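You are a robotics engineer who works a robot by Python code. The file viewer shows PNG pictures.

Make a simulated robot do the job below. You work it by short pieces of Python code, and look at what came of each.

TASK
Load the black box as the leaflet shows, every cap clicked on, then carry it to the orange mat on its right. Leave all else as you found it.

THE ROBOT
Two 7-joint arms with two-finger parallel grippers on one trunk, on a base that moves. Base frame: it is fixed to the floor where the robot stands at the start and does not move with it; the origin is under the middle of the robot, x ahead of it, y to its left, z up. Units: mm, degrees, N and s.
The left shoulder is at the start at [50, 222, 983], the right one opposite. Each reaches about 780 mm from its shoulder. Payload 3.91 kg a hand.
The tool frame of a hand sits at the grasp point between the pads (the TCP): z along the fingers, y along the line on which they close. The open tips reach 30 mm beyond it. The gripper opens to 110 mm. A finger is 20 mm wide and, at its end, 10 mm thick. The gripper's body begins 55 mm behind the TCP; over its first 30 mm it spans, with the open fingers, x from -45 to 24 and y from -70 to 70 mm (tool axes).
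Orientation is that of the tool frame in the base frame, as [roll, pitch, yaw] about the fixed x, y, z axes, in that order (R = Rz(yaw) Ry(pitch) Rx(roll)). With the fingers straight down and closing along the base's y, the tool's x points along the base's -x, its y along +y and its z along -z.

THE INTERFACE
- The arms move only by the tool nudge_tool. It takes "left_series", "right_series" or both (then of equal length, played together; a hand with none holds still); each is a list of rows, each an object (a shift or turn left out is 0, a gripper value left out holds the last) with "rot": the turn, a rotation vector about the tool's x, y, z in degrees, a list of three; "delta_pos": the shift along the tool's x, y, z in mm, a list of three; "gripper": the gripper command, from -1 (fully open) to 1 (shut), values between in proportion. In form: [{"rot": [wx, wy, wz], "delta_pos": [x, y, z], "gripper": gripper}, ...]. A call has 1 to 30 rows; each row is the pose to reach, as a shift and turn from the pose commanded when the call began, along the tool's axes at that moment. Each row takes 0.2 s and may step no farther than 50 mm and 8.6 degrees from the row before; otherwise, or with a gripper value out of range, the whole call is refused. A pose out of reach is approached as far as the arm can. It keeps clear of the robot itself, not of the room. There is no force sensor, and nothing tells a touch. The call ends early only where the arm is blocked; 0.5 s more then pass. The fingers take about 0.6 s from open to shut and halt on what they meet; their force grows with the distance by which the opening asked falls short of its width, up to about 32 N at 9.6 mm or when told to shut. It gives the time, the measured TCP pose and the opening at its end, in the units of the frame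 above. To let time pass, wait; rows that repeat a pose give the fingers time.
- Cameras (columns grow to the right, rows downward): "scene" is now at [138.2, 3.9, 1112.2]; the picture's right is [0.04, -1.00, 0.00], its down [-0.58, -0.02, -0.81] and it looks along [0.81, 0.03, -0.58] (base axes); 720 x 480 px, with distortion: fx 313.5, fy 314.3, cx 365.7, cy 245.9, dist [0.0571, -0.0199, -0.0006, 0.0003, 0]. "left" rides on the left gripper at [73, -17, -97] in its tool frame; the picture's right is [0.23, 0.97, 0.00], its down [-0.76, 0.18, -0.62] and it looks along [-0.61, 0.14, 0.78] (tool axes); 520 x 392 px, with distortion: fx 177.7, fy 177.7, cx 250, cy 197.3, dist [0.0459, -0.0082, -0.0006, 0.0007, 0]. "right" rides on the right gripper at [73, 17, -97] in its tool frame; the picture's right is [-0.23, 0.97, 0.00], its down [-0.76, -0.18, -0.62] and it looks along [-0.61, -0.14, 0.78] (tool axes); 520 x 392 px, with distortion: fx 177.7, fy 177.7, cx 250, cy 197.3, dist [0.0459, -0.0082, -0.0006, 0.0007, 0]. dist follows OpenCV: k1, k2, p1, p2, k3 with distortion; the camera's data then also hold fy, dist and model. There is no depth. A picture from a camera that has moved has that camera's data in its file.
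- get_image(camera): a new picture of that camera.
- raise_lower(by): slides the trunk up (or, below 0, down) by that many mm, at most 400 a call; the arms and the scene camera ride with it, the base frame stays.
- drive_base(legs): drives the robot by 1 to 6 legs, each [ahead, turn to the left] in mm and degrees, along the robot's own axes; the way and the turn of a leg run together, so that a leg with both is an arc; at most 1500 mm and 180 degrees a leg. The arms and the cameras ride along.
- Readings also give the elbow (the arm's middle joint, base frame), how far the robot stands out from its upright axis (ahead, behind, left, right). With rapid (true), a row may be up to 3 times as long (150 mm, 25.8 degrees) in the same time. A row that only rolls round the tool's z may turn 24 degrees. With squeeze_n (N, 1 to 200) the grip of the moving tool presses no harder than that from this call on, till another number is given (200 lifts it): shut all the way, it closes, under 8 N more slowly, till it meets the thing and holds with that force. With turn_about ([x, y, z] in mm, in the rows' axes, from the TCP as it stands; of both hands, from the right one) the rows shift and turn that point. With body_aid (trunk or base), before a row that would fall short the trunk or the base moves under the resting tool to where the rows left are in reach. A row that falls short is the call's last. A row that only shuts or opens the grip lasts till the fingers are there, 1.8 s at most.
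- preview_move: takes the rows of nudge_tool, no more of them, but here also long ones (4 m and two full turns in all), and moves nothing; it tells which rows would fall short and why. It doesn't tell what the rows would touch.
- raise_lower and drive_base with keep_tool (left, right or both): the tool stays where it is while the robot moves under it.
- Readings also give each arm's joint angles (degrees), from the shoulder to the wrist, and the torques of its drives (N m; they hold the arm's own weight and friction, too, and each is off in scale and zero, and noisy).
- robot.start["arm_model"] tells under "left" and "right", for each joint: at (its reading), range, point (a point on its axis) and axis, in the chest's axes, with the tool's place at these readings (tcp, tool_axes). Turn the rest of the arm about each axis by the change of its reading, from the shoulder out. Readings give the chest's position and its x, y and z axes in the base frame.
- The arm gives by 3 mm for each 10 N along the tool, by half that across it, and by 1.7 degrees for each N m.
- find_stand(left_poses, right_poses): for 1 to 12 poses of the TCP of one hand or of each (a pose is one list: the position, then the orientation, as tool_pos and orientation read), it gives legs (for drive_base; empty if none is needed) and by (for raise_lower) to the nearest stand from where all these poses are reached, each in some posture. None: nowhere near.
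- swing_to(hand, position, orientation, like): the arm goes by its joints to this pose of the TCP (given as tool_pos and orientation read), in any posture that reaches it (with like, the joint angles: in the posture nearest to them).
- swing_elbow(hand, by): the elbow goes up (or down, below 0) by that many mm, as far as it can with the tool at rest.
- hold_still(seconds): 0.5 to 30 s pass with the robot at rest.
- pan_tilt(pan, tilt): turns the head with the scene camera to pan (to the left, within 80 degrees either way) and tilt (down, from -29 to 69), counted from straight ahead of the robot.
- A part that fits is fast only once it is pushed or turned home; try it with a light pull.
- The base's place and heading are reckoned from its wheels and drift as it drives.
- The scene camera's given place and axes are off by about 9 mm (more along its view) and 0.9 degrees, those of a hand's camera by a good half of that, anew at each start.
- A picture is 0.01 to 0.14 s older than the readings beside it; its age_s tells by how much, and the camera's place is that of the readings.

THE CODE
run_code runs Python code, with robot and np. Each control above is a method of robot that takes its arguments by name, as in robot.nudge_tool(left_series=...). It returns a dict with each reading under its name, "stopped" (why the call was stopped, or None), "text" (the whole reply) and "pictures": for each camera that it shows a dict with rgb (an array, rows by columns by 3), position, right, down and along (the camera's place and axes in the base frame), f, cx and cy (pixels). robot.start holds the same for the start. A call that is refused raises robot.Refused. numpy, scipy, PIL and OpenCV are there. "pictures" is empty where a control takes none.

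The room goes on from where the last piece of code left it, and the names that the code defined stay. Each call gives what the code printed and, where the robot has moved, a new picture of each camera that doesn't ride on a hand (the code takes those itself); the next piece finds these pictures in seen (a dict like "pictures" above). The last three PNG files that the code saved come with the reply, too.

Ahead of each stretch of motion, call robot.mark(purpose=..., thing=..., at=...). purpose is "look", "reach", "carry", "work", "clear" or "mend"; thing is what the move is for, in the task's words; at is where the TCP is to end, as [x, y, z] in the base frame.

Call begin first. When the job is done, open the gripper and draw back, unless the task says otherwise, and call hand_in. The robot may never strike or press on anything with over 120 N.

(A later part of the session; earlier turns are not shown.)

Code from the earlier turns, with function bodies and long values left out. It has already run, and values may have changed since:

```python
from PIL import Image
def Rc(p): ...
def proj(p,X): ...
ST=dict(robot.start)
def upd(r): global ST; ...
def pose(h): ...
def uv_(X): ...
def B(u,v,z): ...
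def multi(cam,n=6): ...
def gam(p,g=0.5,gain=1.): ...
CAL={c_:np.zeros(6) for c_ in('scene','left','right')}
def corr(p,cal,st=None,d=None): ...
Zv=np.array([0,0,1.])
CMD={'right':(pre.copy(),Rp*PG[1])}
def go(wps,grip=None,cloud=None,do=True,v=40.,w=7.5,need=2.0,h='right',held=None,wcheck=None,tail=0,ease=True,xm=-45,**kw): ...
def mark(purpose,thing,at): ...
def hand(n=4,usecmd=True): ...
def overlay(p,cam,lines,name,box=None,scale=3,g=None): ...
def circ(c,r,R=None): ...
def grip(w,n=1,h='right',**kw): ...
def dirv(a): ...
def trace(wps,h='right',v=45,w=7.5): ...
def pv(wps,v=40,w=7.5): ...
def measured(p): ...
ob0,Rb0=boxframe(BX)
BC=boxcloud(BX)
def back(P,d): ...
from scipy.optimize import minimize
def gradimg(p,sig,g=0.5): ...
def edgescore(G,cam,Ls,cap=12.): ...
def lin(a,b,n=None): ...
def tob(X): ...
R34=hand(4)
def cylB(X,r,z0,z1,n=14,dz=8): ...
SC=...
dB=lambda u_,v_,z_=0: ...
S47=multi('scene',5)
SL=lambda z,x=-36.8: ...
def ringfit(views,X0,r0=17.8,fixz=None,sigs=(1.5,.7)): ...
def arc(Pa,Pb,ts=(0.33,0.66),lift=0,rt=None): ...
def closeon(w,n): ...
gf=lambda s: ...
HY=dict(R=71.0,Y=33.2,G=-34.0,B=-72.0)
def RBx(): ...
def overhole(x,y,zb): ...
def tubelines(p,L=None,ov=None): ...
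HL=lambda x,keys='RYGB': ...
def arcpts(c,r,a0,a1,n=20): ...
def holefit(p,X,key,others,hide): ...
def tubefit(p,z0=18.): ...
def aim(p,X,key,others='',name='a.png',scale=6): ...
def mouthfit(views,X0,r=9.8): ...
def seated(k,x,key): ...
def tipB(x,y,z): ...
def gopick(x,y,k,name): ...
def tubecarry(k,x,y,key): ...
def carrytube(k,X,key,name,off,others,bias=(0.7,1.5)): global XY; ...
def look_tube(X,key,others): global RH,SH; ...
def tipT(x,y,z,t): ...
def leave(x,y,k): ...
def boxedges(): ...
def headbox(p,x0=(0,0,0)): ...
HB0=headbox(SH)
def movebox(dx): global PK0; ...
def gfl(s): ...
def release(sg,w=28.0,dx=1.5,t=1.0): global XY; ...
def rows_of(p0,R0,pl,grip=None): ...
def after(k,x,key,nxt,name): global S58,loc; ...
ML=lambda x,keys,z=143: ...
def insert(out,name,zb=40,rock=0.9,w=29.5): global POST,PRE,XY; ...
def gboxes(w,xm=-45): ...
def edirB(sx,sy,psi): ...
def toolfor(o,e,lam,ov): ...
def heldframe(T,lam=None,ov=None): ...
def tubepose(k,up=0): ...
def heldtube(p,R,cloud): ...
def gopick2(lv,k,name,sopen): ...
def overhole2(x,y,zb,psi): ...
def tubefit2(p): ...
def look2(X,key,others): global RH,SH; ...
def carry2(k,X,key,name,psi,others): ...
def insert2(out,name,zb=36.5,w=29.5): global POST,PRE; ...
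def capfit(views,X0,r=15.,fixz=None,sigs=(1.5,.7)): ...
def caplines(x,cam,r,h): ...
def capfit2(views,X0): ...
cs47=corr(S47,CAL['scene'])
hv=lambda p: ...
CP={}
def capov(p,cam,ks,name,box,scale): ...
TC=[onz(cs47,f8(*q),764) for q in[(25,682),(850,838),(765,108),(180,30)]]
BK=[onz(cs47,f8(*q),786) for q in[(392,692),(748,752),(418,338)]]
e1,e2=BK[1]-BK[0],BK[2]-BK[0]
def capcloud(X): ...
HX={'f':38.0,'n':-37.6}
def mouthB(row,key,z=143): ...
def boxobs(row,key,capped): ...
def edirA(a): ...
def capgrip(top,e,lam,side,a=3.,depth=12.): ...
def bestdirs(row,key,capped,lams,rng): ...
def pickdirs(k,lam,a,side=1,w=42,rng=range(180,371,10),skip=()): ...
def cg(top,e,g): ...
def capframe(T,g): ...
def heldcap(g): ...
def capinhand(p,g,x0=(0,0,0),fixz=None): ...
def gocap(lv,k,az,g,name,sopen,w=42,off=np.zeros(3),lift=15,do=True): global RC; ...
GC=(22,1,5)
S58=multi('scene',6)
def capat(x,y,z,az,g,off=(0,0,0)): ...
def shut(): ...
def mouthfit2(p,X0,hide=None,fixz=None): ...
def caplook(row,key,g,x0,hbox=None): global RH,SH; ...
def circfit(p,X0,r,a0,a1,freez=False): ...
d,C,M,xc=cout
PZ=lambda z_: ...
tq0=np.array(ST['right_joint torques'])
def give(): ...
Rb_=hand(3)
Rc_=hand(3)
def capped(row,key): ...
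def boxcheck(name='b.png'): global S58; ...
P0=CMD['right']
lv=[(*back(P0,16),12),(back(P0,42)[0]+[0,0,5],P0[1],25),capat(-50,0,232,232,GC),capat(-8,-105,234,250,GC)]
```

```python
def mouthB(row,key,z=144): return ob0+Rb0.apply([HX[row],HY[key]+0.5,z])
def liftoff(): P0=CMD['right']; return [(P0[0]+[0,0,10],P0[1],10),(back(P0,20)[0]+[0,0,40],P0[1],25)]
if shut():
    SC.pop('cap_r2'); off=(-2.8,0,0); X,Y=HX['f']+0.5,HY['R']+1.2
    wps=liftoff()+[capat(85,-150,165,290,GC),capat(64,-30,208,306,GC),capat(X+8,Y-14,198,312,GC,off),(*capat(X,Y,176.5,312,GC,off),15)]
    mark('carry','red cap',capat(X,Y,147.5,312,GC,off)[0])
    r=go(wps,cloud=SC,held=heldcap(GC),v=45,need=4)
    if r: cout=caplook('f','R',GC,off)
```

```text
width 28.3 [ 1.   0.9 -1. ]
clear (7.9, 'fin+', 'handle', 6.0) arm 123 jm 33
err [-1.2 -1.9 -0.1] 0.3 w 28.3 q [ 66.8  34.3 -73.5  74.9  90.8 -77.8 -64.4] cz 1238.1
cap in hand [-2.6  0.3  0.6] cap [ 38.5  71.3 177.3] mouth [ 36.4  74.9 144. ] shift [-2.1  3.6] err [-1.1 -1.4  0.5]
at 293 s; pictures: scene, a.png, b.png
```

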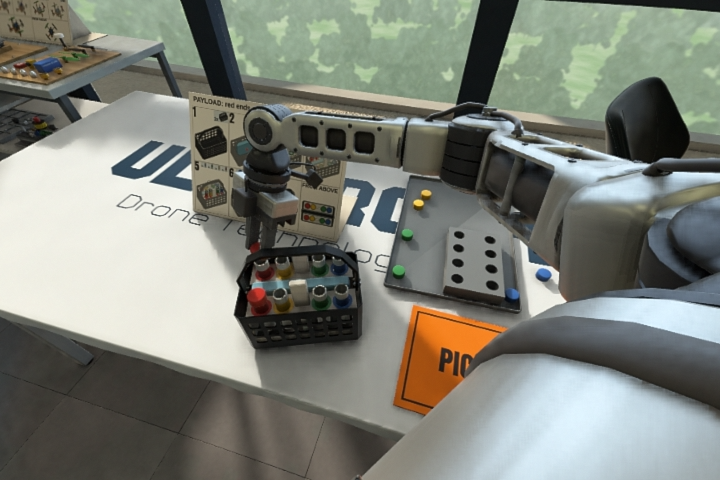

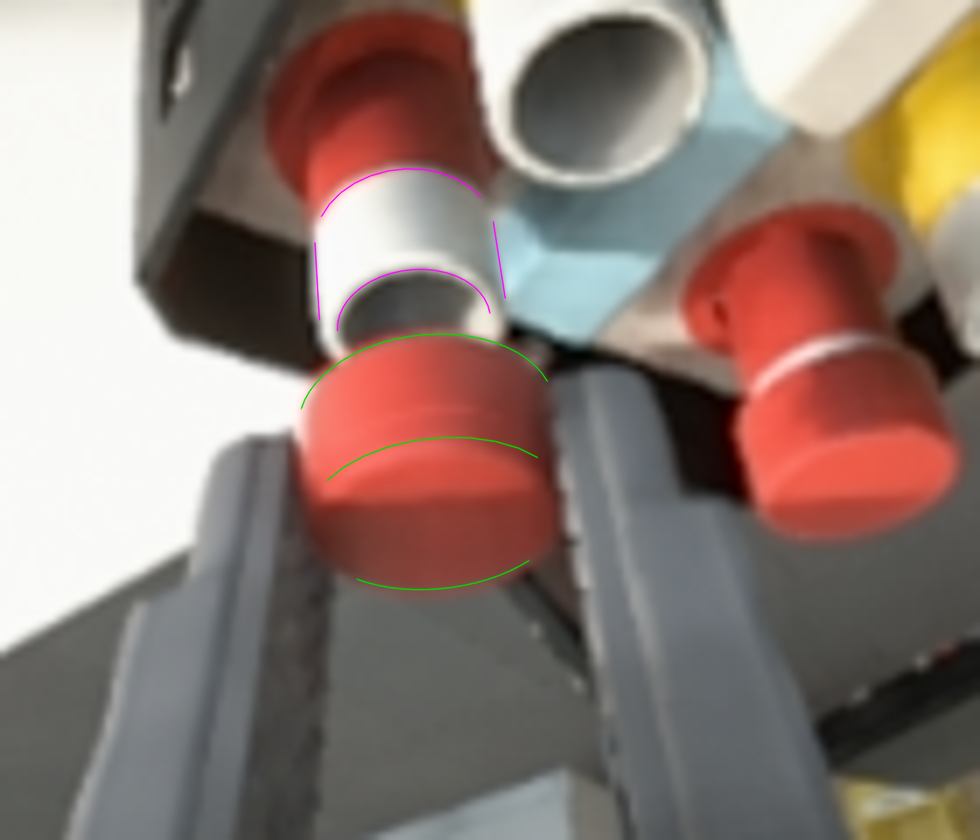

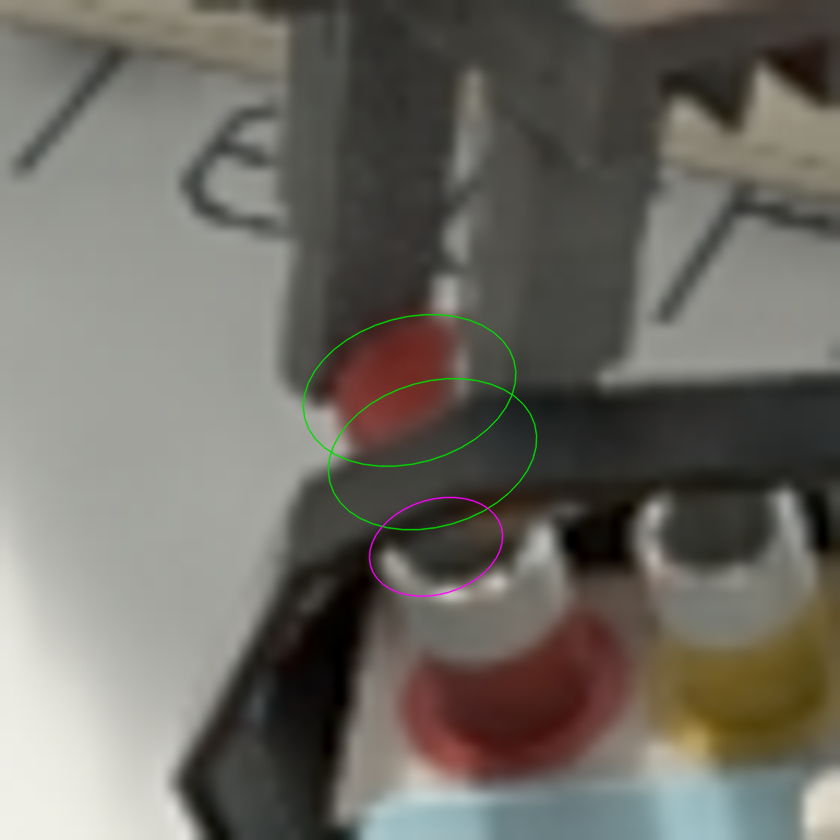

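```python
def rackview(p,row,keys='RYGB',name=None,span=70):
    cam=p['cam']; Ls=[]
    for k in keys:
        c=np.array([HX[row],HY[k]+.5,107.5]); cb=tob(cam['position']); az=np.degrees(np.arctan2(cb[1]-c[1],cb[0]-c[0])); sp=span if np.hypot(*(cb-c)[:2])>45 else 110
        l=arcpts(c,17.7,az-sp,az+sp,30); Xc=(Rb0.apply(l)+ob0-cam['position'])@Rc(cam); q=proj(cam,Rb0.apply(l)+ob0)
        m=(Xc[:,2]>20)&(q[:,0]>4)&(q[:,0]<515)&(q[:,1]>4)&(q[:,1]<235)
        if m.sum()>5: Ls.append(l[m])
    x=np.zeros(3)
    for sg in(2,1.2,.7):
        G=gradimg(p,sg,0.8); x=minimize(lambda x:-edgescore(G,cam,[Rb0.apply(l+x)+ob0 for l in Ls]),x,method='Nelder-Mead',options=dict(initial_simplex=np.vstack([x,x+np.eye(3)*sg]),xatol=.02,fatol=1e-5)).x
    if name: overlay(p,cam,[Rb0.apply(l+x)+ob0 for l in Ls],name,box=(60,0,520,280),scale=2.6,g=(0.7,))
    return x
xr=rackview(RH,'f',name='a.png'); print(xr)
for z_ in(144,144+xr[2]): print(z_,tob(mouthfit2(RH,mouthB('f','R',z_))[0]))
print(tob(circfit(RH,mouthB('f','R',107.5+xr[2]),17.7,-30,100)[0]))
```

```text
[-2.5  5.9 -5.2]
144 [ 36.4  74.9 144. ]
138.76259786648143 [ 34.1  79.2 138.8]
[ 40.6  72.9 102.3]
at 293 s; pictures: a.png
```

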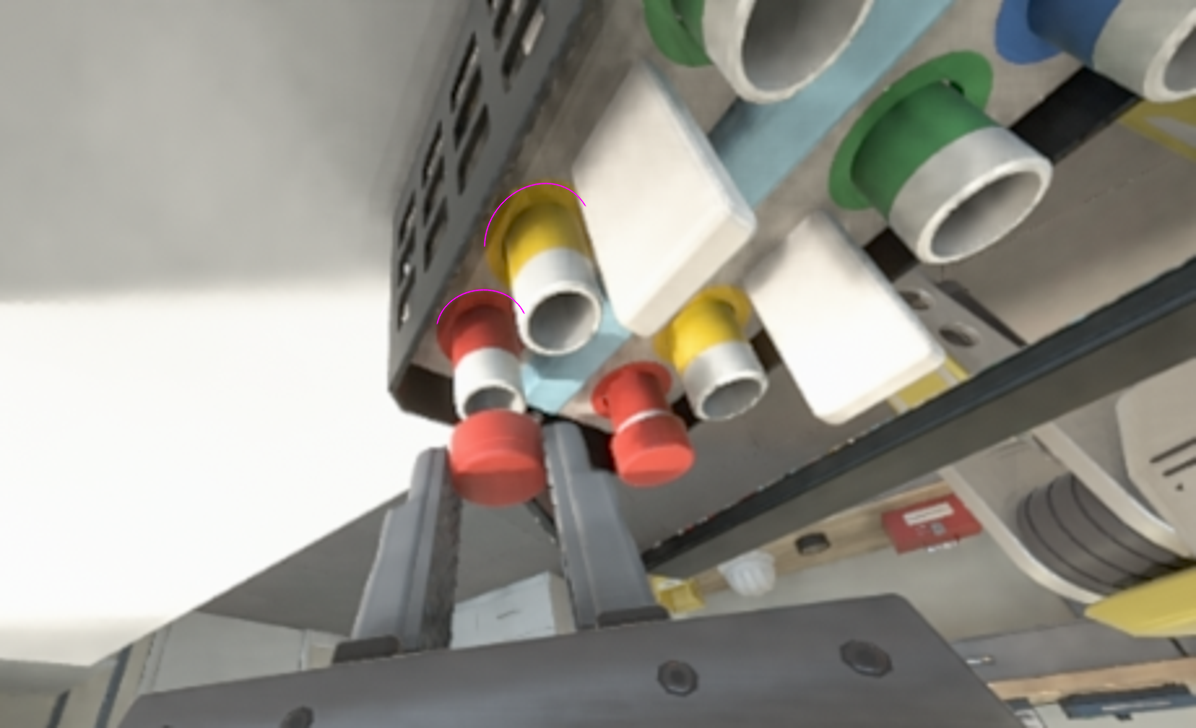

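```python
def seatcap(cout,d,name,zpress=139.):
    global PZ,tq0,PP,PQ
    C=cout[1]; p0,R0=CMD['right']; zc=tob(C)[2]; PZ=lambda z_:(p0+Rb0.apply([d[0],d[1],z_-zc]),R0); tq0=np.array(ST['right_joint torques'])
    mark('work',name,PZ(147.5)[0]); obs={k:v for k,v in SC.items() if k in('handle','k1','k2')}
    r=go([(*PZ(164),7),(*PZ(152),4)],cloud=obs,need=1.5)
    if not r: return False
    e=give()
    if e[2]>2.6:
        p=hand(3); overlay(p,p['cam'],[],'a.png',box=(190,110,330,230),scale=6,g=(0.8,)); print('BLOCKED'); return False
    go([(*PZ(zpress),4)]); e=give(); print('cap top at',round(zpress+e[2],1)); PP=hand(3)
    go([(*PZ(zpress+e[2]+6.5),6)]); PQ=hand(3)
    im=np.hstack([np.array(Image.fromarray(gam(p,0.8)).crop((205,110,315,230)).resize((550,600),Image.BICUBIC)) for p in(PP,PQ)]); Image.fromarray(im).save('a.png'); return zpress+e[2]
zs=seatcap(cout,(-1.8,3.3),'red cap')
```

```text
clear (8.7, 'fin+', 'handle', 0.5) arm 104 jm 38
err [-0.5 -0.7 -1.4] 0.3 w 28.3 q [ 65.2  32.6 -75.4  72.   90.3 -74.6 -66.1] cz 1238.6
   give [-0.7  0.1 -0.7] F [-0.1  0.2 -0.1] w 28.3
err [ 0.2 -1.   8.9] 0.4 w 28.6 q [ 64.8  32.2 -75.2  70.8  90.4 -74.4 -67.1] cz 1238.2
   give [ 0.6 -0.2  8.8] F [ 0.7 -3.4 15.1] w 28.6
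cap top at 147.8
err [ 0.7 -2.2 -0.7] 0.3 w 28.6 q [ 65.3  32.7 -74.9  72.   90.3 -75.3 -66.1] cz 1237.7
at 297 s; pictures: scene, a.png
```

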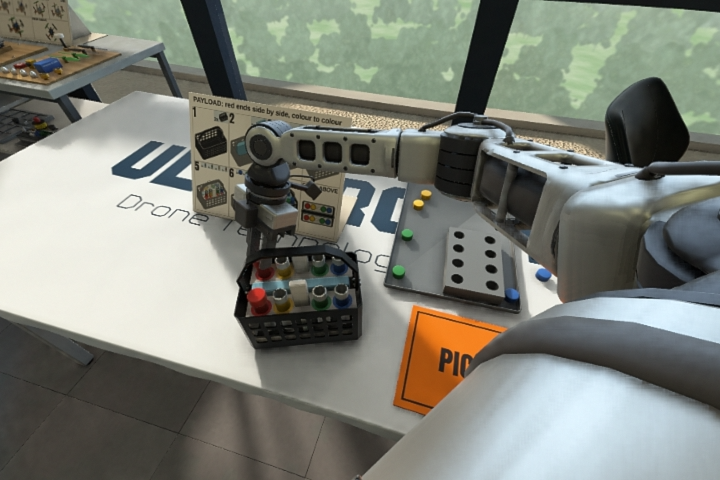

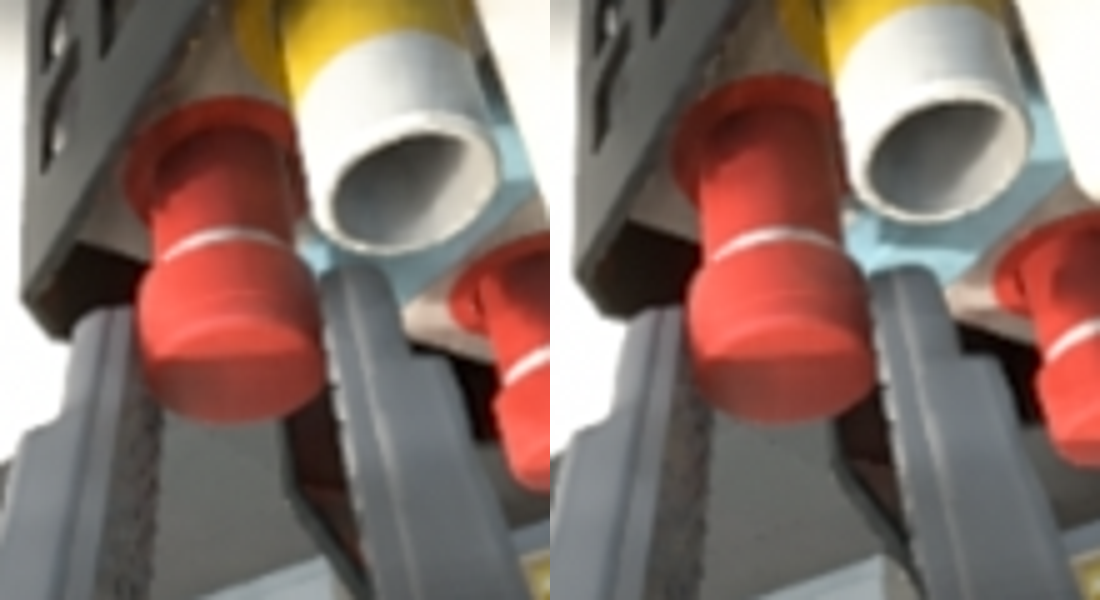

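```python
def letgo(name,row,key,zs):
    go([(*PZ(zs),6)]); mark('clear',name,back(CMD['right'],45)[0]); grip(34.5); capped(row,key)
    P0=CMD['right']; return [(*back(P0,16),12),(back(P0,42)[0]+[0,0,6],P0[1],25)]
lv=letgo('red cap','f','R',zs); G0=GC; GC=(26,1,3.5)
lv+=[capat(75,-30,208,304,G0)]
cx=gocap(lv,'b2',256,GC,'blue cap',2.6,w=46,lift=20)
boxcheck()
```

```text
err [-0.7 -0.7  1. ] 0.3 w 28.6 q [ 64.7  32.4 -74.9  71.4  90.  -74.7 -66.6] cz 1237.8
width 34.5
clear (1.3, 'tip+', 'c_fR', 0.75) arm 105 jm 0
NOT RUN
box moved [ 0.1 -0.  -0. ]
{'x': 706.3, 'y': 311.4, 'z': 750.9, 'yaw': 0.6}
at 298 s; pictures: scene, b.png
```

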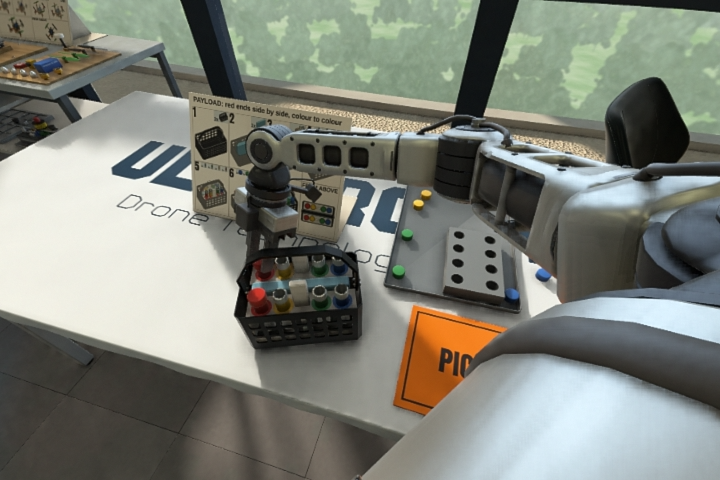

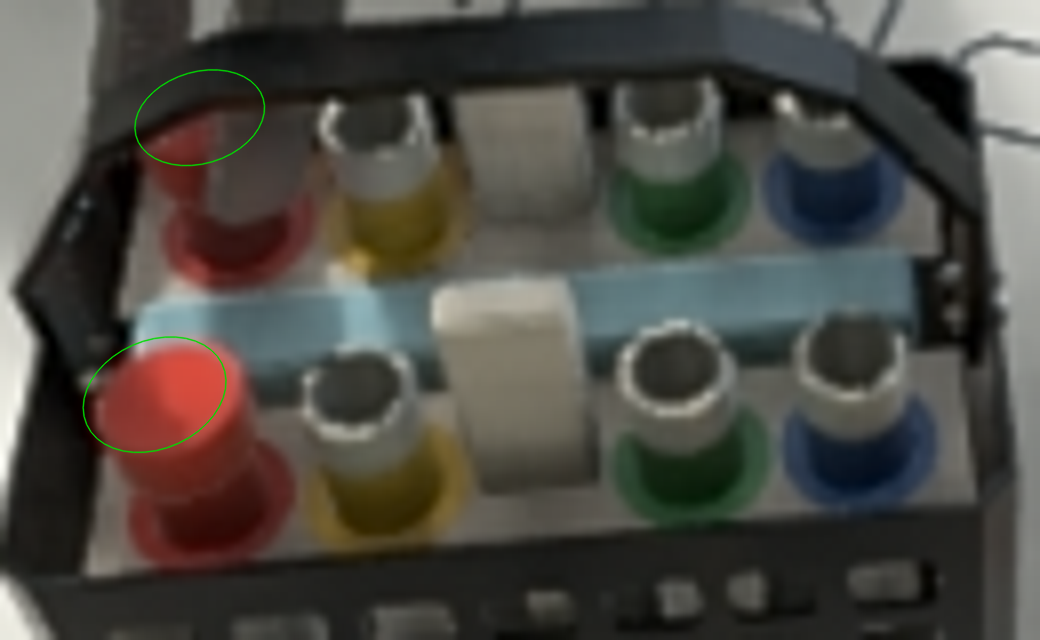

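```python
def capped(row,key):
    o,Rf=capframe(CMD['right'],GH); X=o+Rf.apply(cout[3]); SC['c_'+row+key]=cylB(X,14.7,ob0[2]+133,ob0[2]+148,n=24,dz=5)
GH=G0; capped('f','R')
for az in(256,240,225):
    P=cg(CP['b2'],dirv(az),GC); pre=(back(P,30)[0]+[0,0,35],P[1]); w_=lv+arc(lv[-1],pre,lift=20)+[pre,P]; print(az); trace(w_,v=70,w=14); print(pv(w_))
```

```text
256
0.37 [ 66.  32. -75.  71.  90. -75. -67.] 0.0 40 [ 594.  334. 1134.]
1.11 [ 67.  33. -75.  72.  91. -76. -67.] 0.0 39 [ 598.  331. 1140.]
1.88 [ 69.  35. -75.  73.  93. -79. -66.] 0.0 36 [ 604.  328. 1152.]
2.6 [ 69.  45. -73.  81.  95. -79. -64.] 0.0 36 [ 623.  278. 1162.]
3.17 [ 66.  58. -72.  88.  97. -76. -62.] 0.0 39 [ 632.  215. 1171.]
3.56 [ 60.  71. -71.  96.  99. -69. -59.] 0.0 46 [ 628.  148. 1185.]
3.94 [ 54.  83. -71. 100. 103. -61. -60.] 0.0 44 [ 612.   93. 1209.]
4.32 [ 48.  92. -74. 100. 110. -51. -64.] 0.0 44 [ 594.   56. 1237.]
4.7 [ 45.  99. -80.  97. 121. -43. -73.] 0.0 43 [ 579.   35. 1260.]
5.08 [ 48. 102. -91.  91. 134. -39. -83.] 0.0 30 [ 568.   23. 1267.]
5.44 [  58.  102. -108.   81.  147.  -39.  -94.] 0.0 17 [ 563.   16. 1256.]
5.79 [  77.  101. -132.   67.  160.  -42. -102.] 0.0 4 [ 563.   14. 1234.]
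6.46 [  38.   87. -117.   46.  164.  -51. -119.] 117.5 0 [ 595.   61. 1205.]
7.0 [ -20.   76.  -38.   42.  164.  -47. -110.] 13.3 0 [ 572.   44. 1154.]
(22, 'every row is in reach')
240
0.37 [ 66.  32. -75.  71.  90. -75. -67.] 0.0 40 [ 594.  334. 1134.]
1.1 [ 67.  33. -75.  72.  91. -76. -67.] 0.0 39 [ 598.  331. 1140.]
1.87 [ 69.  35. -75.  73.  93. -79. -66.] 0.0 36 [ 604.  328. 1152.]
2.59 [ 69.  45. -73.  81.  95. -79. -64.] 0.0 36 [ 623.  279. 1162.]
3.16 [ 66.  57. -72.  89.  97. -75. -61.] 0.0 40 [ 632.  216. 1171.]
3.55 [ 60.  71. -71.  97.  98. -68. -56.] 0.0 47 [ 627.  146. 1186.]
3.94 [ 54.  83. -71. 102. 101. -58. -53.] 0.0 42 [ 611.   89. 1212.]
4.32 [ 48.  94. -74. 103. 107. -47. -55.] 0.0 41 [ 591.   51. 1242.]
4.7 [ 45. 101. -81. 101. 117. -38. -60.] 0.0 43 [ 574.   30. 1266.]
5.08 [ 48. 104. -92.  96. 130. -31. -69.] 0.0 34 [ 562.   17. 1274.]
5.44 [  60.  105. -110.   88.  142.  -30.  -77.] 0.0 22 [ 553.    5. 1262.]
5.79 [  81.  106. -131.   76.  148.  -32.  -81.] 0.0 16 [ 542.   -6. 1236.]
6.46 [ 110.  109. -147.   64.  145.  -35.  -81.] 82.8 0 [ 537.   -6. 1192.]
7.0 [ 144.  127. -147.   55.   98.  -52.  -69.] 29.9 0 [ 496.    7. 1089.]
(22, 'every row is in reach')
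225
0.36 [ 66.  32. -75.  71.  90. -75. -67.] 0.0 40 [ 594.  334. 1134.]
1.1 [ 67.  33. -75.  72.  91. -76. -67.] 0.0 39 [ 598.  332. 1140.]
1.86 [ 69.  35. -75.  73.  93. -79. -66.] 0.0 36 [ 604.  328. 1152.]
2.58 [ 69.  45. -74.  80.  95. -79. -64.] 0.0 36 [ 622.  280. 1161.]
3.15 [ 66.  57. -72.  89.  96. -75. -60.] 0.0 40 [ 632.  217. 1171.]
3.54 [ 60.  71. -71.  98.  97. -67. -52.] 0.0 46 [ 627.  145. 1186.]
3.93 [ 53.  84. -71. 104.  99. -56. -47.] 0.0 40 [ 610.   87. 1213.]
4.32 [ 48.  95. -75. 106. 103. -44. -45.] 0.0 38 [ 589.   49. 1245.]
4.7 [ 44. 102. -81. 105. 110. -33. -46.] 0.0 39 [ 572.   27. 1270.]
5.08 [ 46. 106. -92. 101. 122. -25. -51.] 0.0 41 [ 559.   15. 1280.]
5.44 [  57.  107. -107.   94.  134.  -21.  -58.] 0.0 30 [ 549.    3. 1270.]
5.8 [  75.  108. -127.   84.  140.  -21.  -60.] 0.0 20 [ 537.  -10. 1247.]
6.46 [ 101.  107. -147.   72.  144.  -21.  -63.] 47.3 0 [ 539.   -7. 1207.]
7.0 [ 119.  113. -147.   68.  128.  -25.  -56.] 129.1 0 [ 524.  -12. 1171.]
(22, 'every row is in reach')
at 298 s; pictures: scene
```

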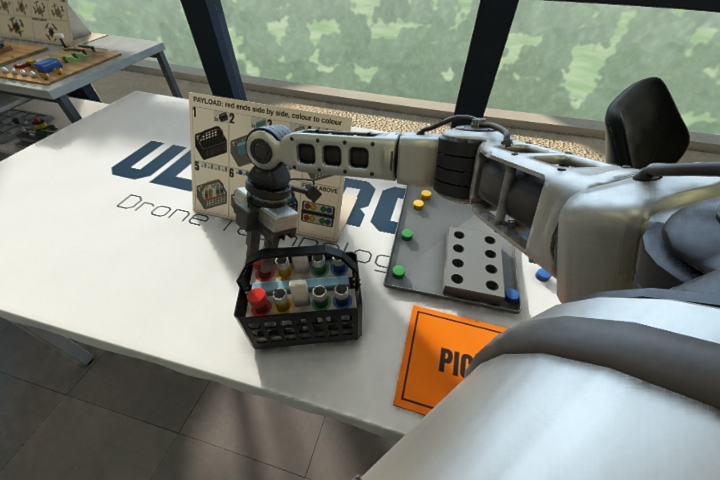

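```python
cx=gocap(lv,'b2',248,GC,'blue cap',2.6,w=46,lift=20)
boxcheck()
```

```text
clear (3.5, 'tip-', 'c_fR', 0.74) arm 105 jm 0
err [-1.2 -0.4 -1.4] 0.3 w 46.7 q [-24.9  47.9  38.3  48.9  84.5 -63.9 -80.9] cz 1237.8
cap in grip [-2.9  1.1  0.3] err [-0.5 -0.2 -1.2]
box moved [-0.2  0.2  0.1]
{'x': 706.1, 'y': 311.6, 'z': 750.9, 'yaw': 0.7}
at 304 s; pictures: scene, c.png, b.png
```

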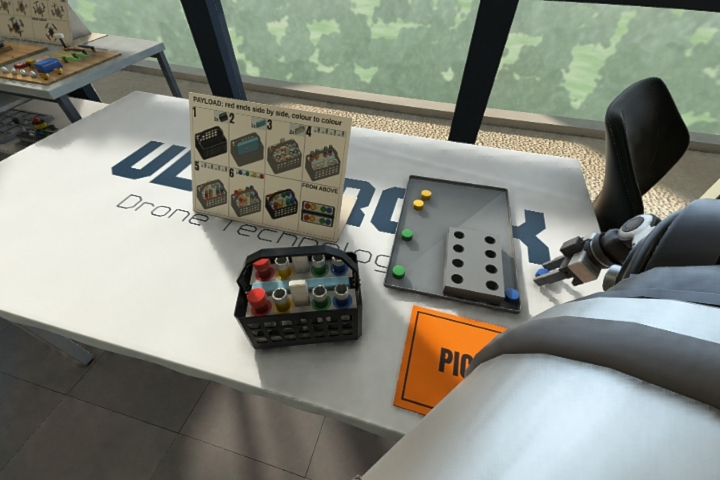

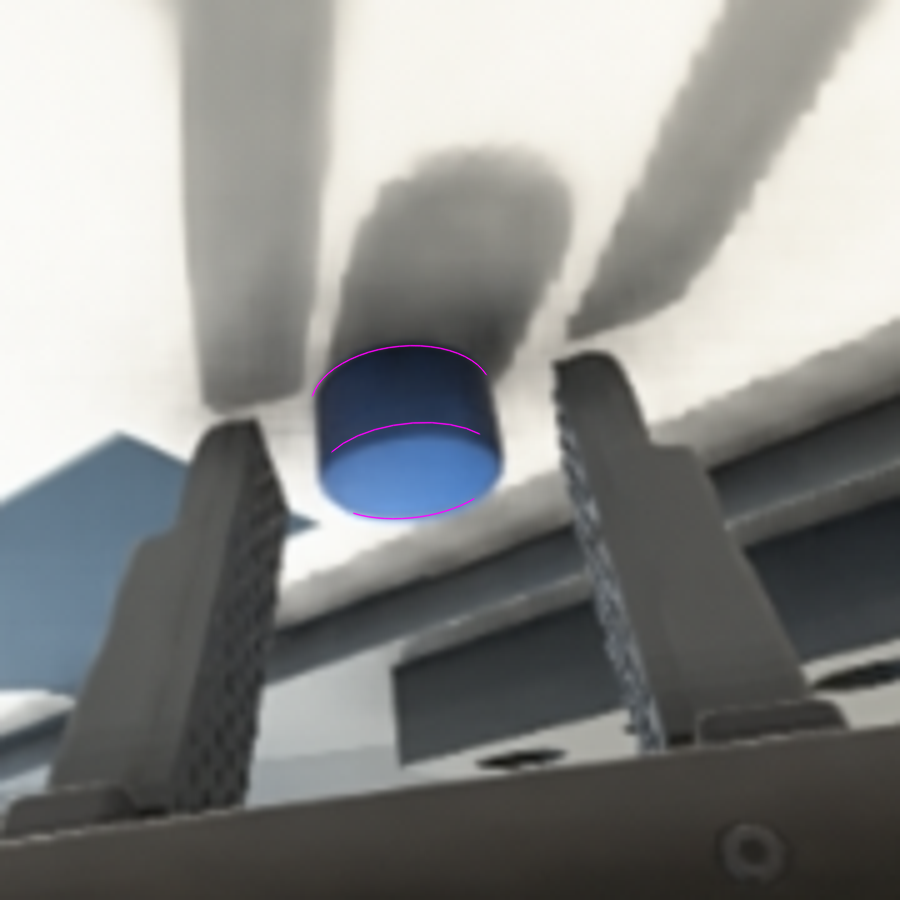

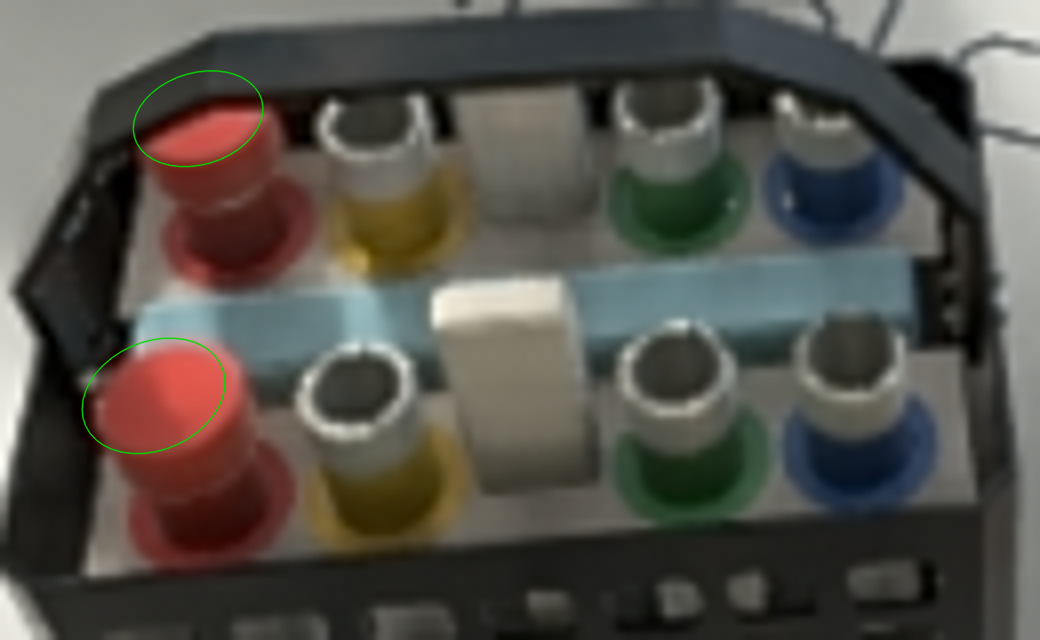

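```python
def shutat(dp):
    p0,R0=CMD['right']; l=[float(x) for x in R0.inv().apply(dp)]
    r=upd(robot.nudge_tool(right_series=[{'delta_pos':l},{'delta_pos':l,'gripper':1.0}],squeeze_n=200)); CMD['right']=(p0+dp,R0); print('width',ST['right_width'],uv_(pose('right')[0]-CMD['right'][0])); return 27.5<ST['right_width']<31.5
if shutat(-2*dirv(248)-0.8*Zv):
    SC.pop('cap_b2'); off=(-0.9,0,1.0); X,Y=HX['f']+0.3,HY['B']+2.0; GH=GC
    lo=liftoff(); a1=capat(X+22,Y-50,205,308,GC)
    wps=lo+arc(lo[-1],a1,lift=28)+[a1,capat(X+7,Y-12,194,311,GC,off),(*capat(X,Y,176.5,311,GC,off),15)]
    mark('carry','blue cap',capat(X,Y,147.5,311,GC,off)[0])
    r=go(wps,cloud=SC,held=heldcap(GC),v=45,w=8.2,need=4)
    if r: cout=caplook('f','B',GC,off)
```

```text
width 28.6 [ 0.3 -0.7 -0.1]
clear (5.1, 'tip+', 'handle', 7.0) arm 133 jm 21
err [-1.8 -0.3 -1.3] 0.6 w 28.6 q [ 33.5  47.2 -29.9  91.8  80.4 -94.2 -74.4] cz 1237.9
cap in hand [-0.4  0.2  0.6] cap [ 38.  -70.1 176. ] mouth [ 35.1 -68.9 144. ] shift [-2.9  1.2] err [-1.9 -0.1 -0.5]
at 309 s; pictures: scene, a.png, b.png
```

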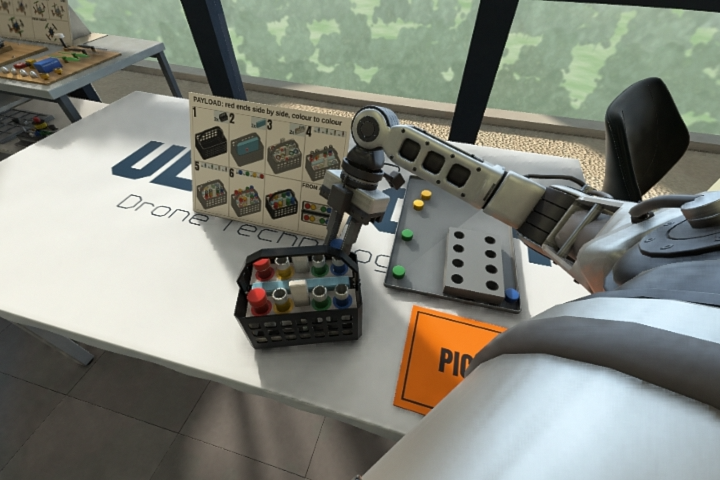

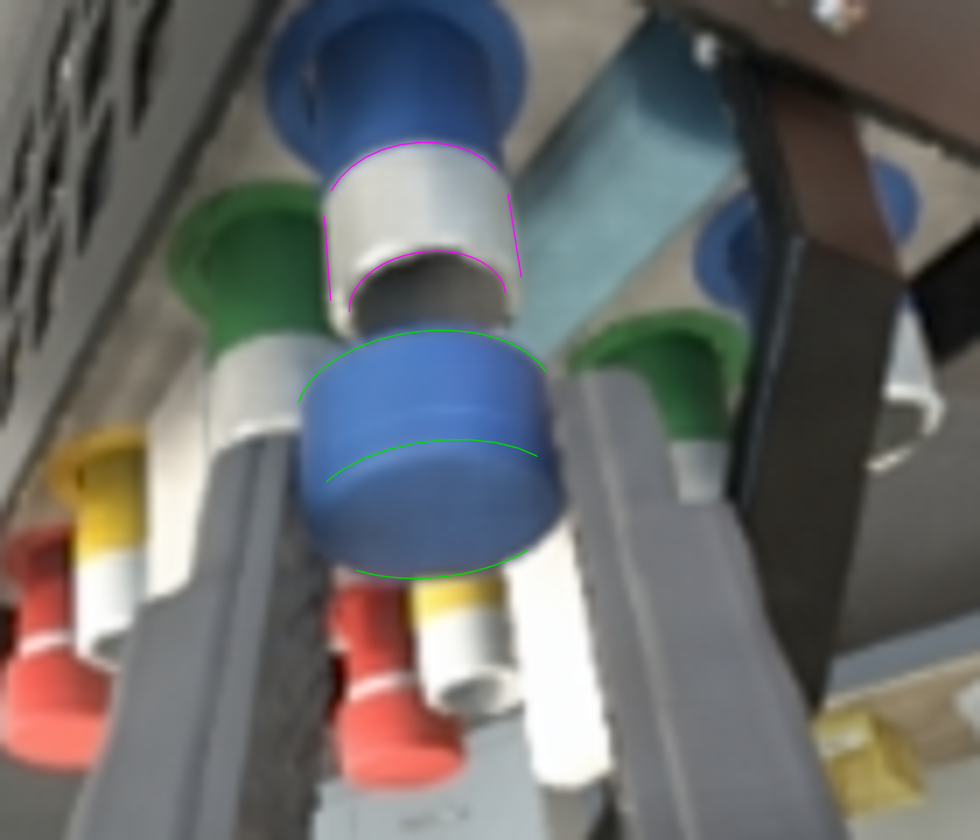

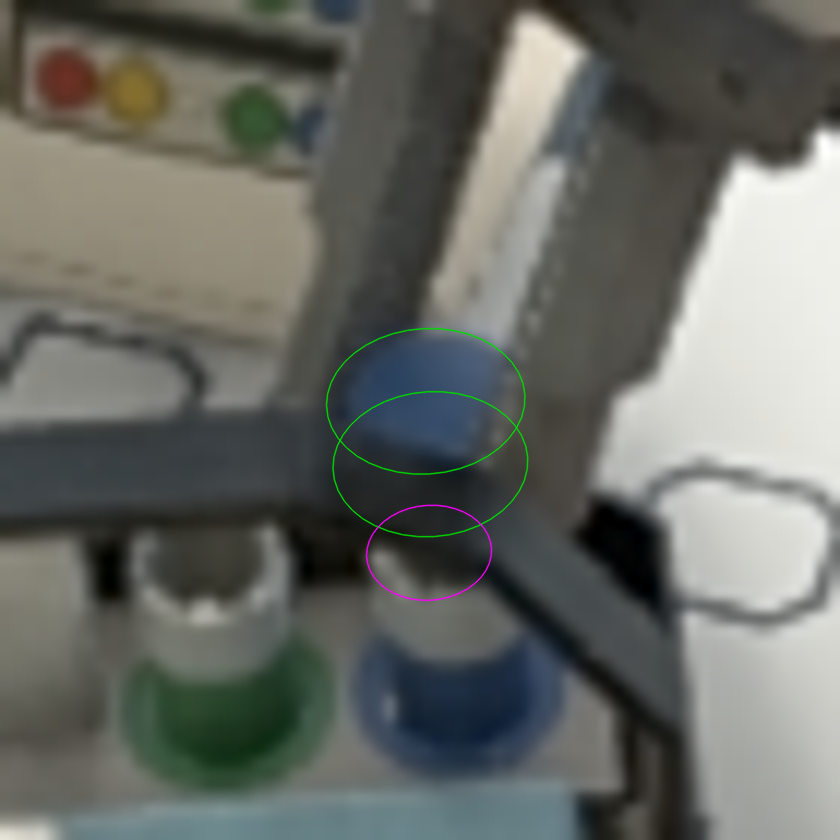

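```python
for p in(Rc_,PQ):
    xc_,_=capinhand(p,G0,(-2.8,0,0.5)); o,Rf=capframe(p['T'],G0); C_=o+Rf.apply(xc_); cam=p['cam']; az=np.degrees(np.arctan2(cam['position'][1]-C_[1],cam['position'][0]-C_[0]))
    G=gradimg(p,0.7,0.8); zs_=np.arange(-26,-17,0.1); sc=[edgescore(G,cam,[arcpts(C_+[0,0,z_],12,az-55,az+55,20)]) for z_ in zs_]
    pk=[round(zs_[i],1) for i in range(1,len(zs_)-1) if sc[i]>sc[i-1] and sc[i]>sc[i+1]]; print(xc_,pk)
# a second view for the present tube: the picture taken while the far red cap was held
print([ (k,tob(circfit(R34 if False else RH,mouthB('f',k,107.5),17.7,-100,100)[0])) for k in 'B'])
print(tob(RH['cam']['position']))
```

```text
[-3.3 -0.3  0.4] [np.float64(-20.0), np.float64(-17.3)]
[-3.1  0.8  0.6] [np.float64(-20.0), np.float64(-17.2)]
[('B', array([ 36.3, -69.6, 107.5]))]
[ 105.5 -170.   246.5]
at 309 s; pictures: none, as the robot has not moved
```

```python
zs=seatcap(cout,(-2.6,1.0),'blue cap')
```

```text
clear (5.2, 'tip+', 'handle', 0.54) arm 129 jm 23
err [-0.6 -0.1 -0.6] 0.5 w 28.6 q [ 31.7  46.2 -30.8  90.   78.8 -91.5 -76.2] cz 1237.9
   give [-0.2 -0.1 -0.5] F [ 0.4 -0.4  0.6] w 28.6
err [0.5 0.8 8.8] 0.6 w 28.6 q [ 31.6  45.8 -31.   88.8  78.9 -91.1 -77.2] cz 1238.2
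   give [-0.   0.4  8.5] F [ 0.3 -1.6 14.4] w 28.6
cap top at 147.5
err [-0.   1.1 -1.1] 0.3 w 28.6 q [ 32.2  46.2 -30.9  89.8  78.9 -92.2 -76. ] cz 1237.5
at 313 s; pictures: scene, a.png
```

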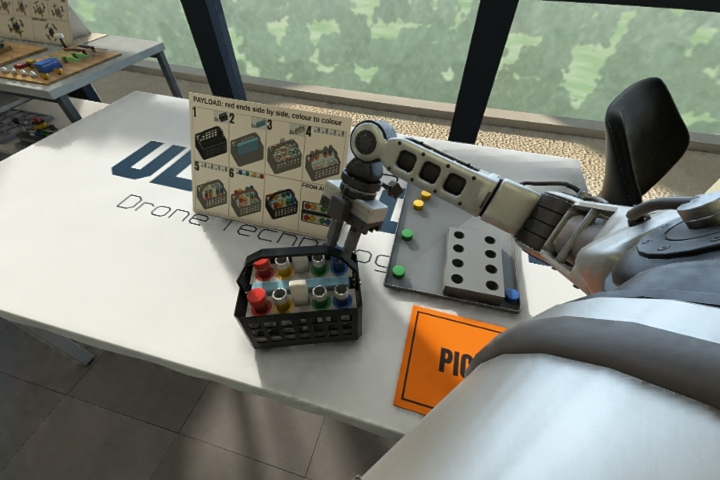

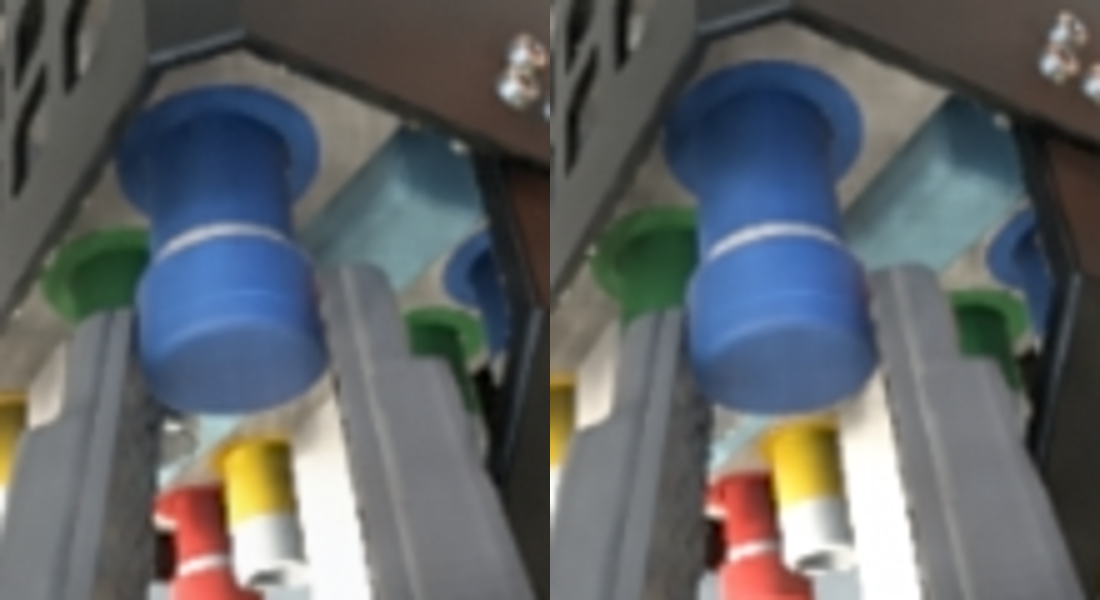

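```python
lv=letgo('blue cap','f','B',zs); G0=GC; GC=(24,1,5)
Pb1=cg(CP['b1']+dB(0.5,0),dirv(276),GC); pre=(back(Pb1,30)[0]+[0,0,35],Pb1[1]); hov=(back(Pb1,10)[0]+[0,0,16],Pb1[1])
lv+=[capat(75,-135,200,300,G0)]
mark('reach','blue cap',Pb1[0])
r=go(lv+arc(lv[-1],pre,lift=12)+[pre,(*hov,22)],grip=lambda s:None if s<2.6 else 38.5,cloud=SC,v=45,w=8.2,need=1.5)
RC=hand(5); x=capfit2([hv(RC) if False else (RC,RC['cam']),(S47,cs47)],CP['b1']); print(uv_(x[:3]),x[3:],np.mean([uv_(m[0]-CMD['right'][0]) for m in measured(RC)],0))
overlay(RC,RC['cam'],caplines(CP['b1'],RC['cam'],14.7,14)+[(lin(TC[i],TC[(i+1)%4],60)[s_],(0,220,0)) for i,s_ in((0,slice(35,60)),(1,slice(0,20)))]+[(lin(BK[1],BK[1]+e2*.5),(0,220,0)),(lin(BK[1],BK[1]-e1*.5),(0,220,0))],'a.png',box=(150,70,380,250),scale=5,g=(0.7,))
boxcheck()
```

```text
err [-0.4  0.3 -0.1] 0.1 w 28.6 q [ 31.7  45.9 -31.1  89.2  78.6 -91.5 -76.6] cz 1237.6
width 34.5
clear (3.6, 'tip-', 'c_fB', 0.74) arm 122 jm 1
err [ 0.1 -1.2 -1.6] 0.2 w 38.7 q [-43.5  47.5  35.9  79.8  87.5 -66.  -82.8] cz 1238.0
[709.8 163.  771.3] [13.9  6.4] [ 1.   0.  -1.5]
box moved [ 0.1  0.1 -0. ]
{'x': 706.2, 'y': 311.7, 'z': 750.9, 'yaw': 0.7}
at 318 s; pictures: scene, a.png, b.png
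```

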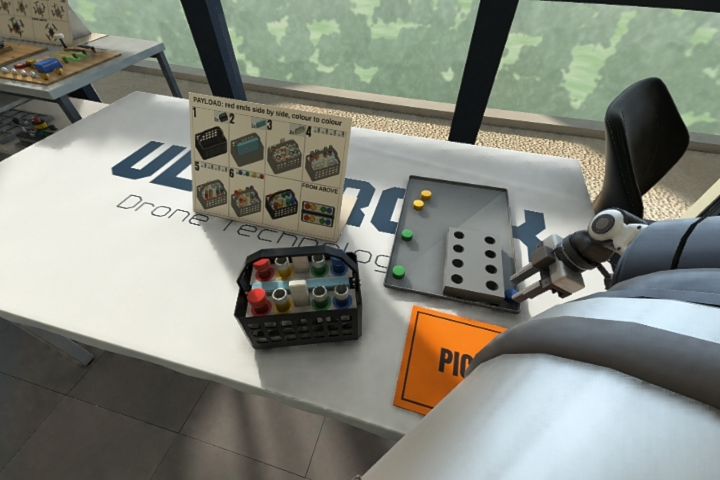

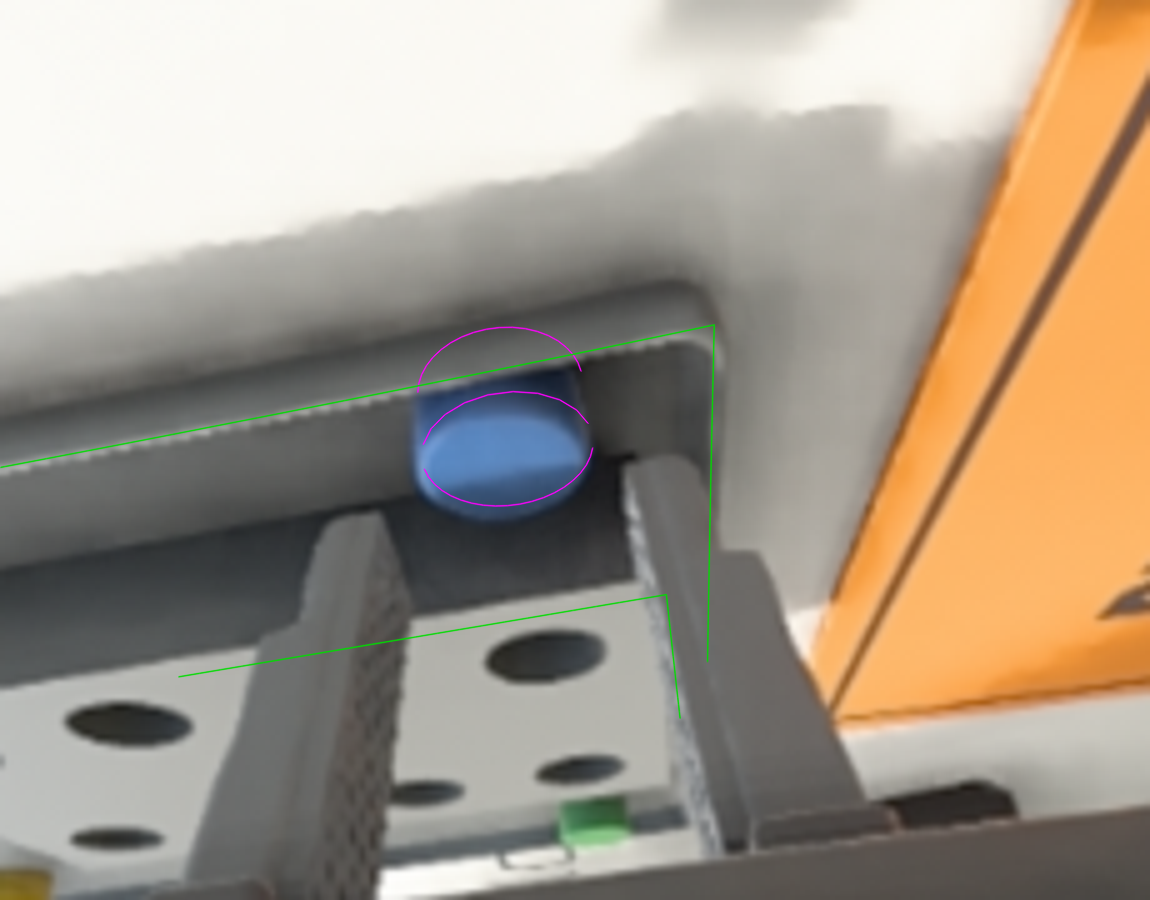

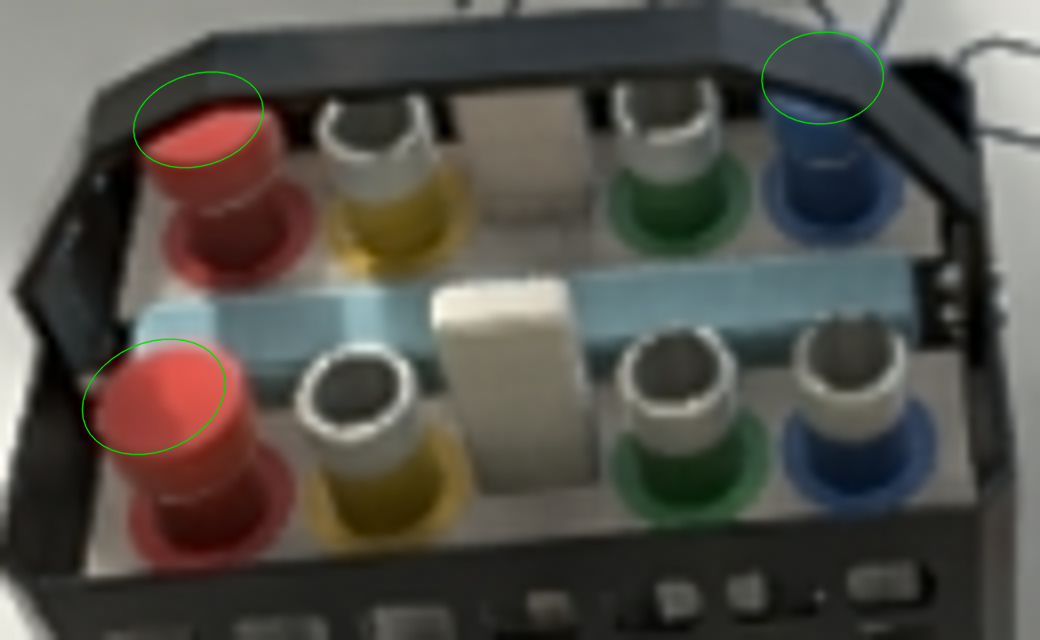

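```python
CP['b1']=B(709.0,167.3,767); SC['cap_b1']=capcloud(CP['b1'])
Pb1=cg(CP['b1'],dirv(276),GC)
r=go([(back(Pb1,4)[0]+[0,0,8],Pb1[1],10),(*Pb1,7)],cloud=SC,need=1.5)
if r:
    RC=hand(3); cx,Ls=capinhand(RC,GC,(-1,0,0),fixz=767); print(cx,np.mean([uv_(m[0]-CMD['right'][0]) for m in measured(RC)],0)); overlay(RC,RC['cam'],Ls,'c.png',box=(170,90,350,270),scale=4,g=(0.8,))
    if shut():
        SC.pop('cap_b1'); off=(-1.2,0,0.5); X,Y=HX['n']+1.2,HY['B']+0.7; GH=GC
        P0=CMD['right']; lo=[(P0[0]+[0,0,12],P0[1],10),(back(P0,15)[0]+[0,0,50],P0[1],25)]; a1=capat(20,-160,190,250,GC)
        wps=lo+arc(lo[-1],a1,ts=(0.5,),lift=22)+[a1,capat(-22,-128,205,238,GC),capat(X-7,Y-14,196,229,GC,off),(*capat(X,Y,176.5,229,GC,off),15)]
        mark('carry','blue cap',capat(X,Y,147.5,229,GC,off)[0])
        r=go(wps,cloud=SC,held=heldcap(GC),v=45,w=8.2,need=3.5)
        if r: cout=caplook('n','B',GC,off)
```

```text
clear (2.3, 'tip+', 'trim', 1.54) arm 150 jm 25
err [ 0.4 -0.8 -0.4] 0.2 w 38.7 q [-39.1  46.9  31.2  76.   86.3 -64.1 -84.5] cz 1238.0
[-1.3  0.9 -0. ] [ 0.2 -0.4 -0.2]
width 28.8 [ 0.7 -0.6 -0.5]
clear (0.7, 'cap', 'trim', 0.83) arm 147 jm 8
NOT RUN
at 320 s; pictures: scene, c.png
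```

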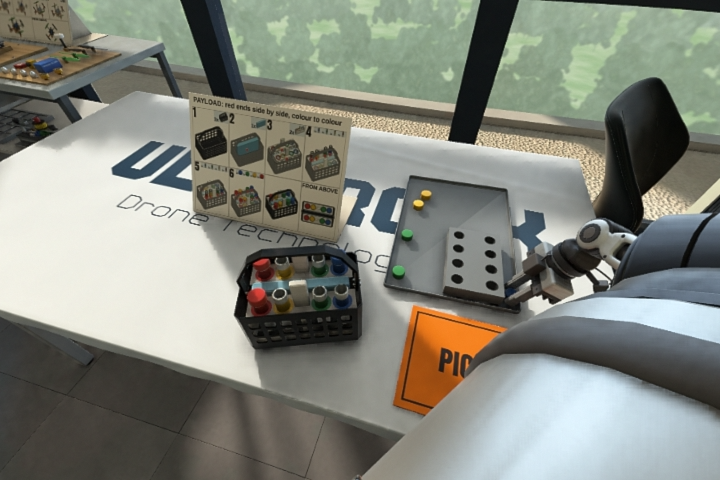

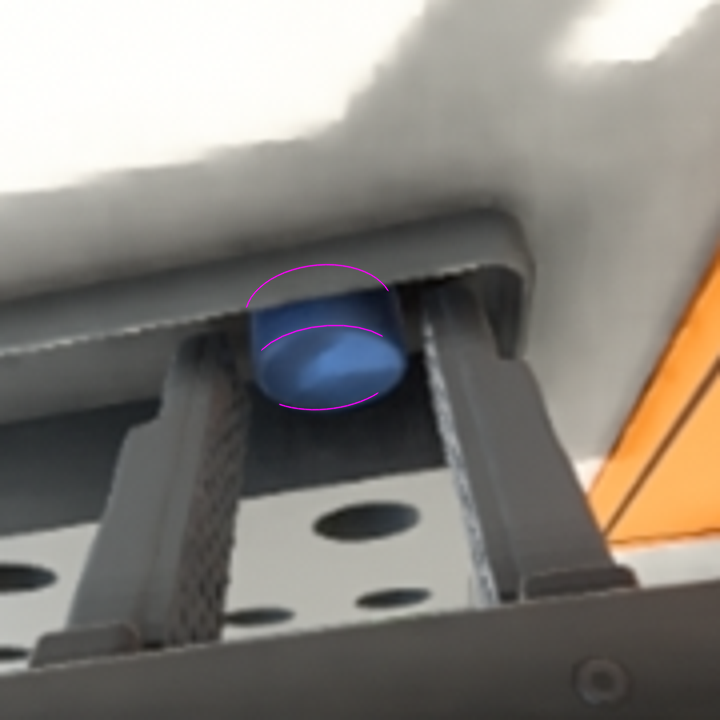

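```python
wps[0]=(P0[0]+[0,0,15],P0[1],10)
r=go(wps,cloud={k:v for k,v in SC.items() if k!='trim'},held=heldcap(GC),v=45,w=8.2,need=2)
if r: cout=caplook('n','B',GC,off)
```

```text
clear (2.3, 'tip-', 'handle', 7.0) arm 147 jm 8
err [-1.1 -1.   0.2] 0.3 w 28.8 q [  8.8  49.  -25.7 133.2  38.5 -87.1  30.3] cz 1239.3
cap in hand [-0.2  0.1  0.7] cap [-37.3 -72.5 176.6] mouth [-35.2 -71.4 144. ] shift [2.  1.1] err [-0.9 -0.5 -0.4]
at 324 s; pictures: scene, a.png, b.png
```

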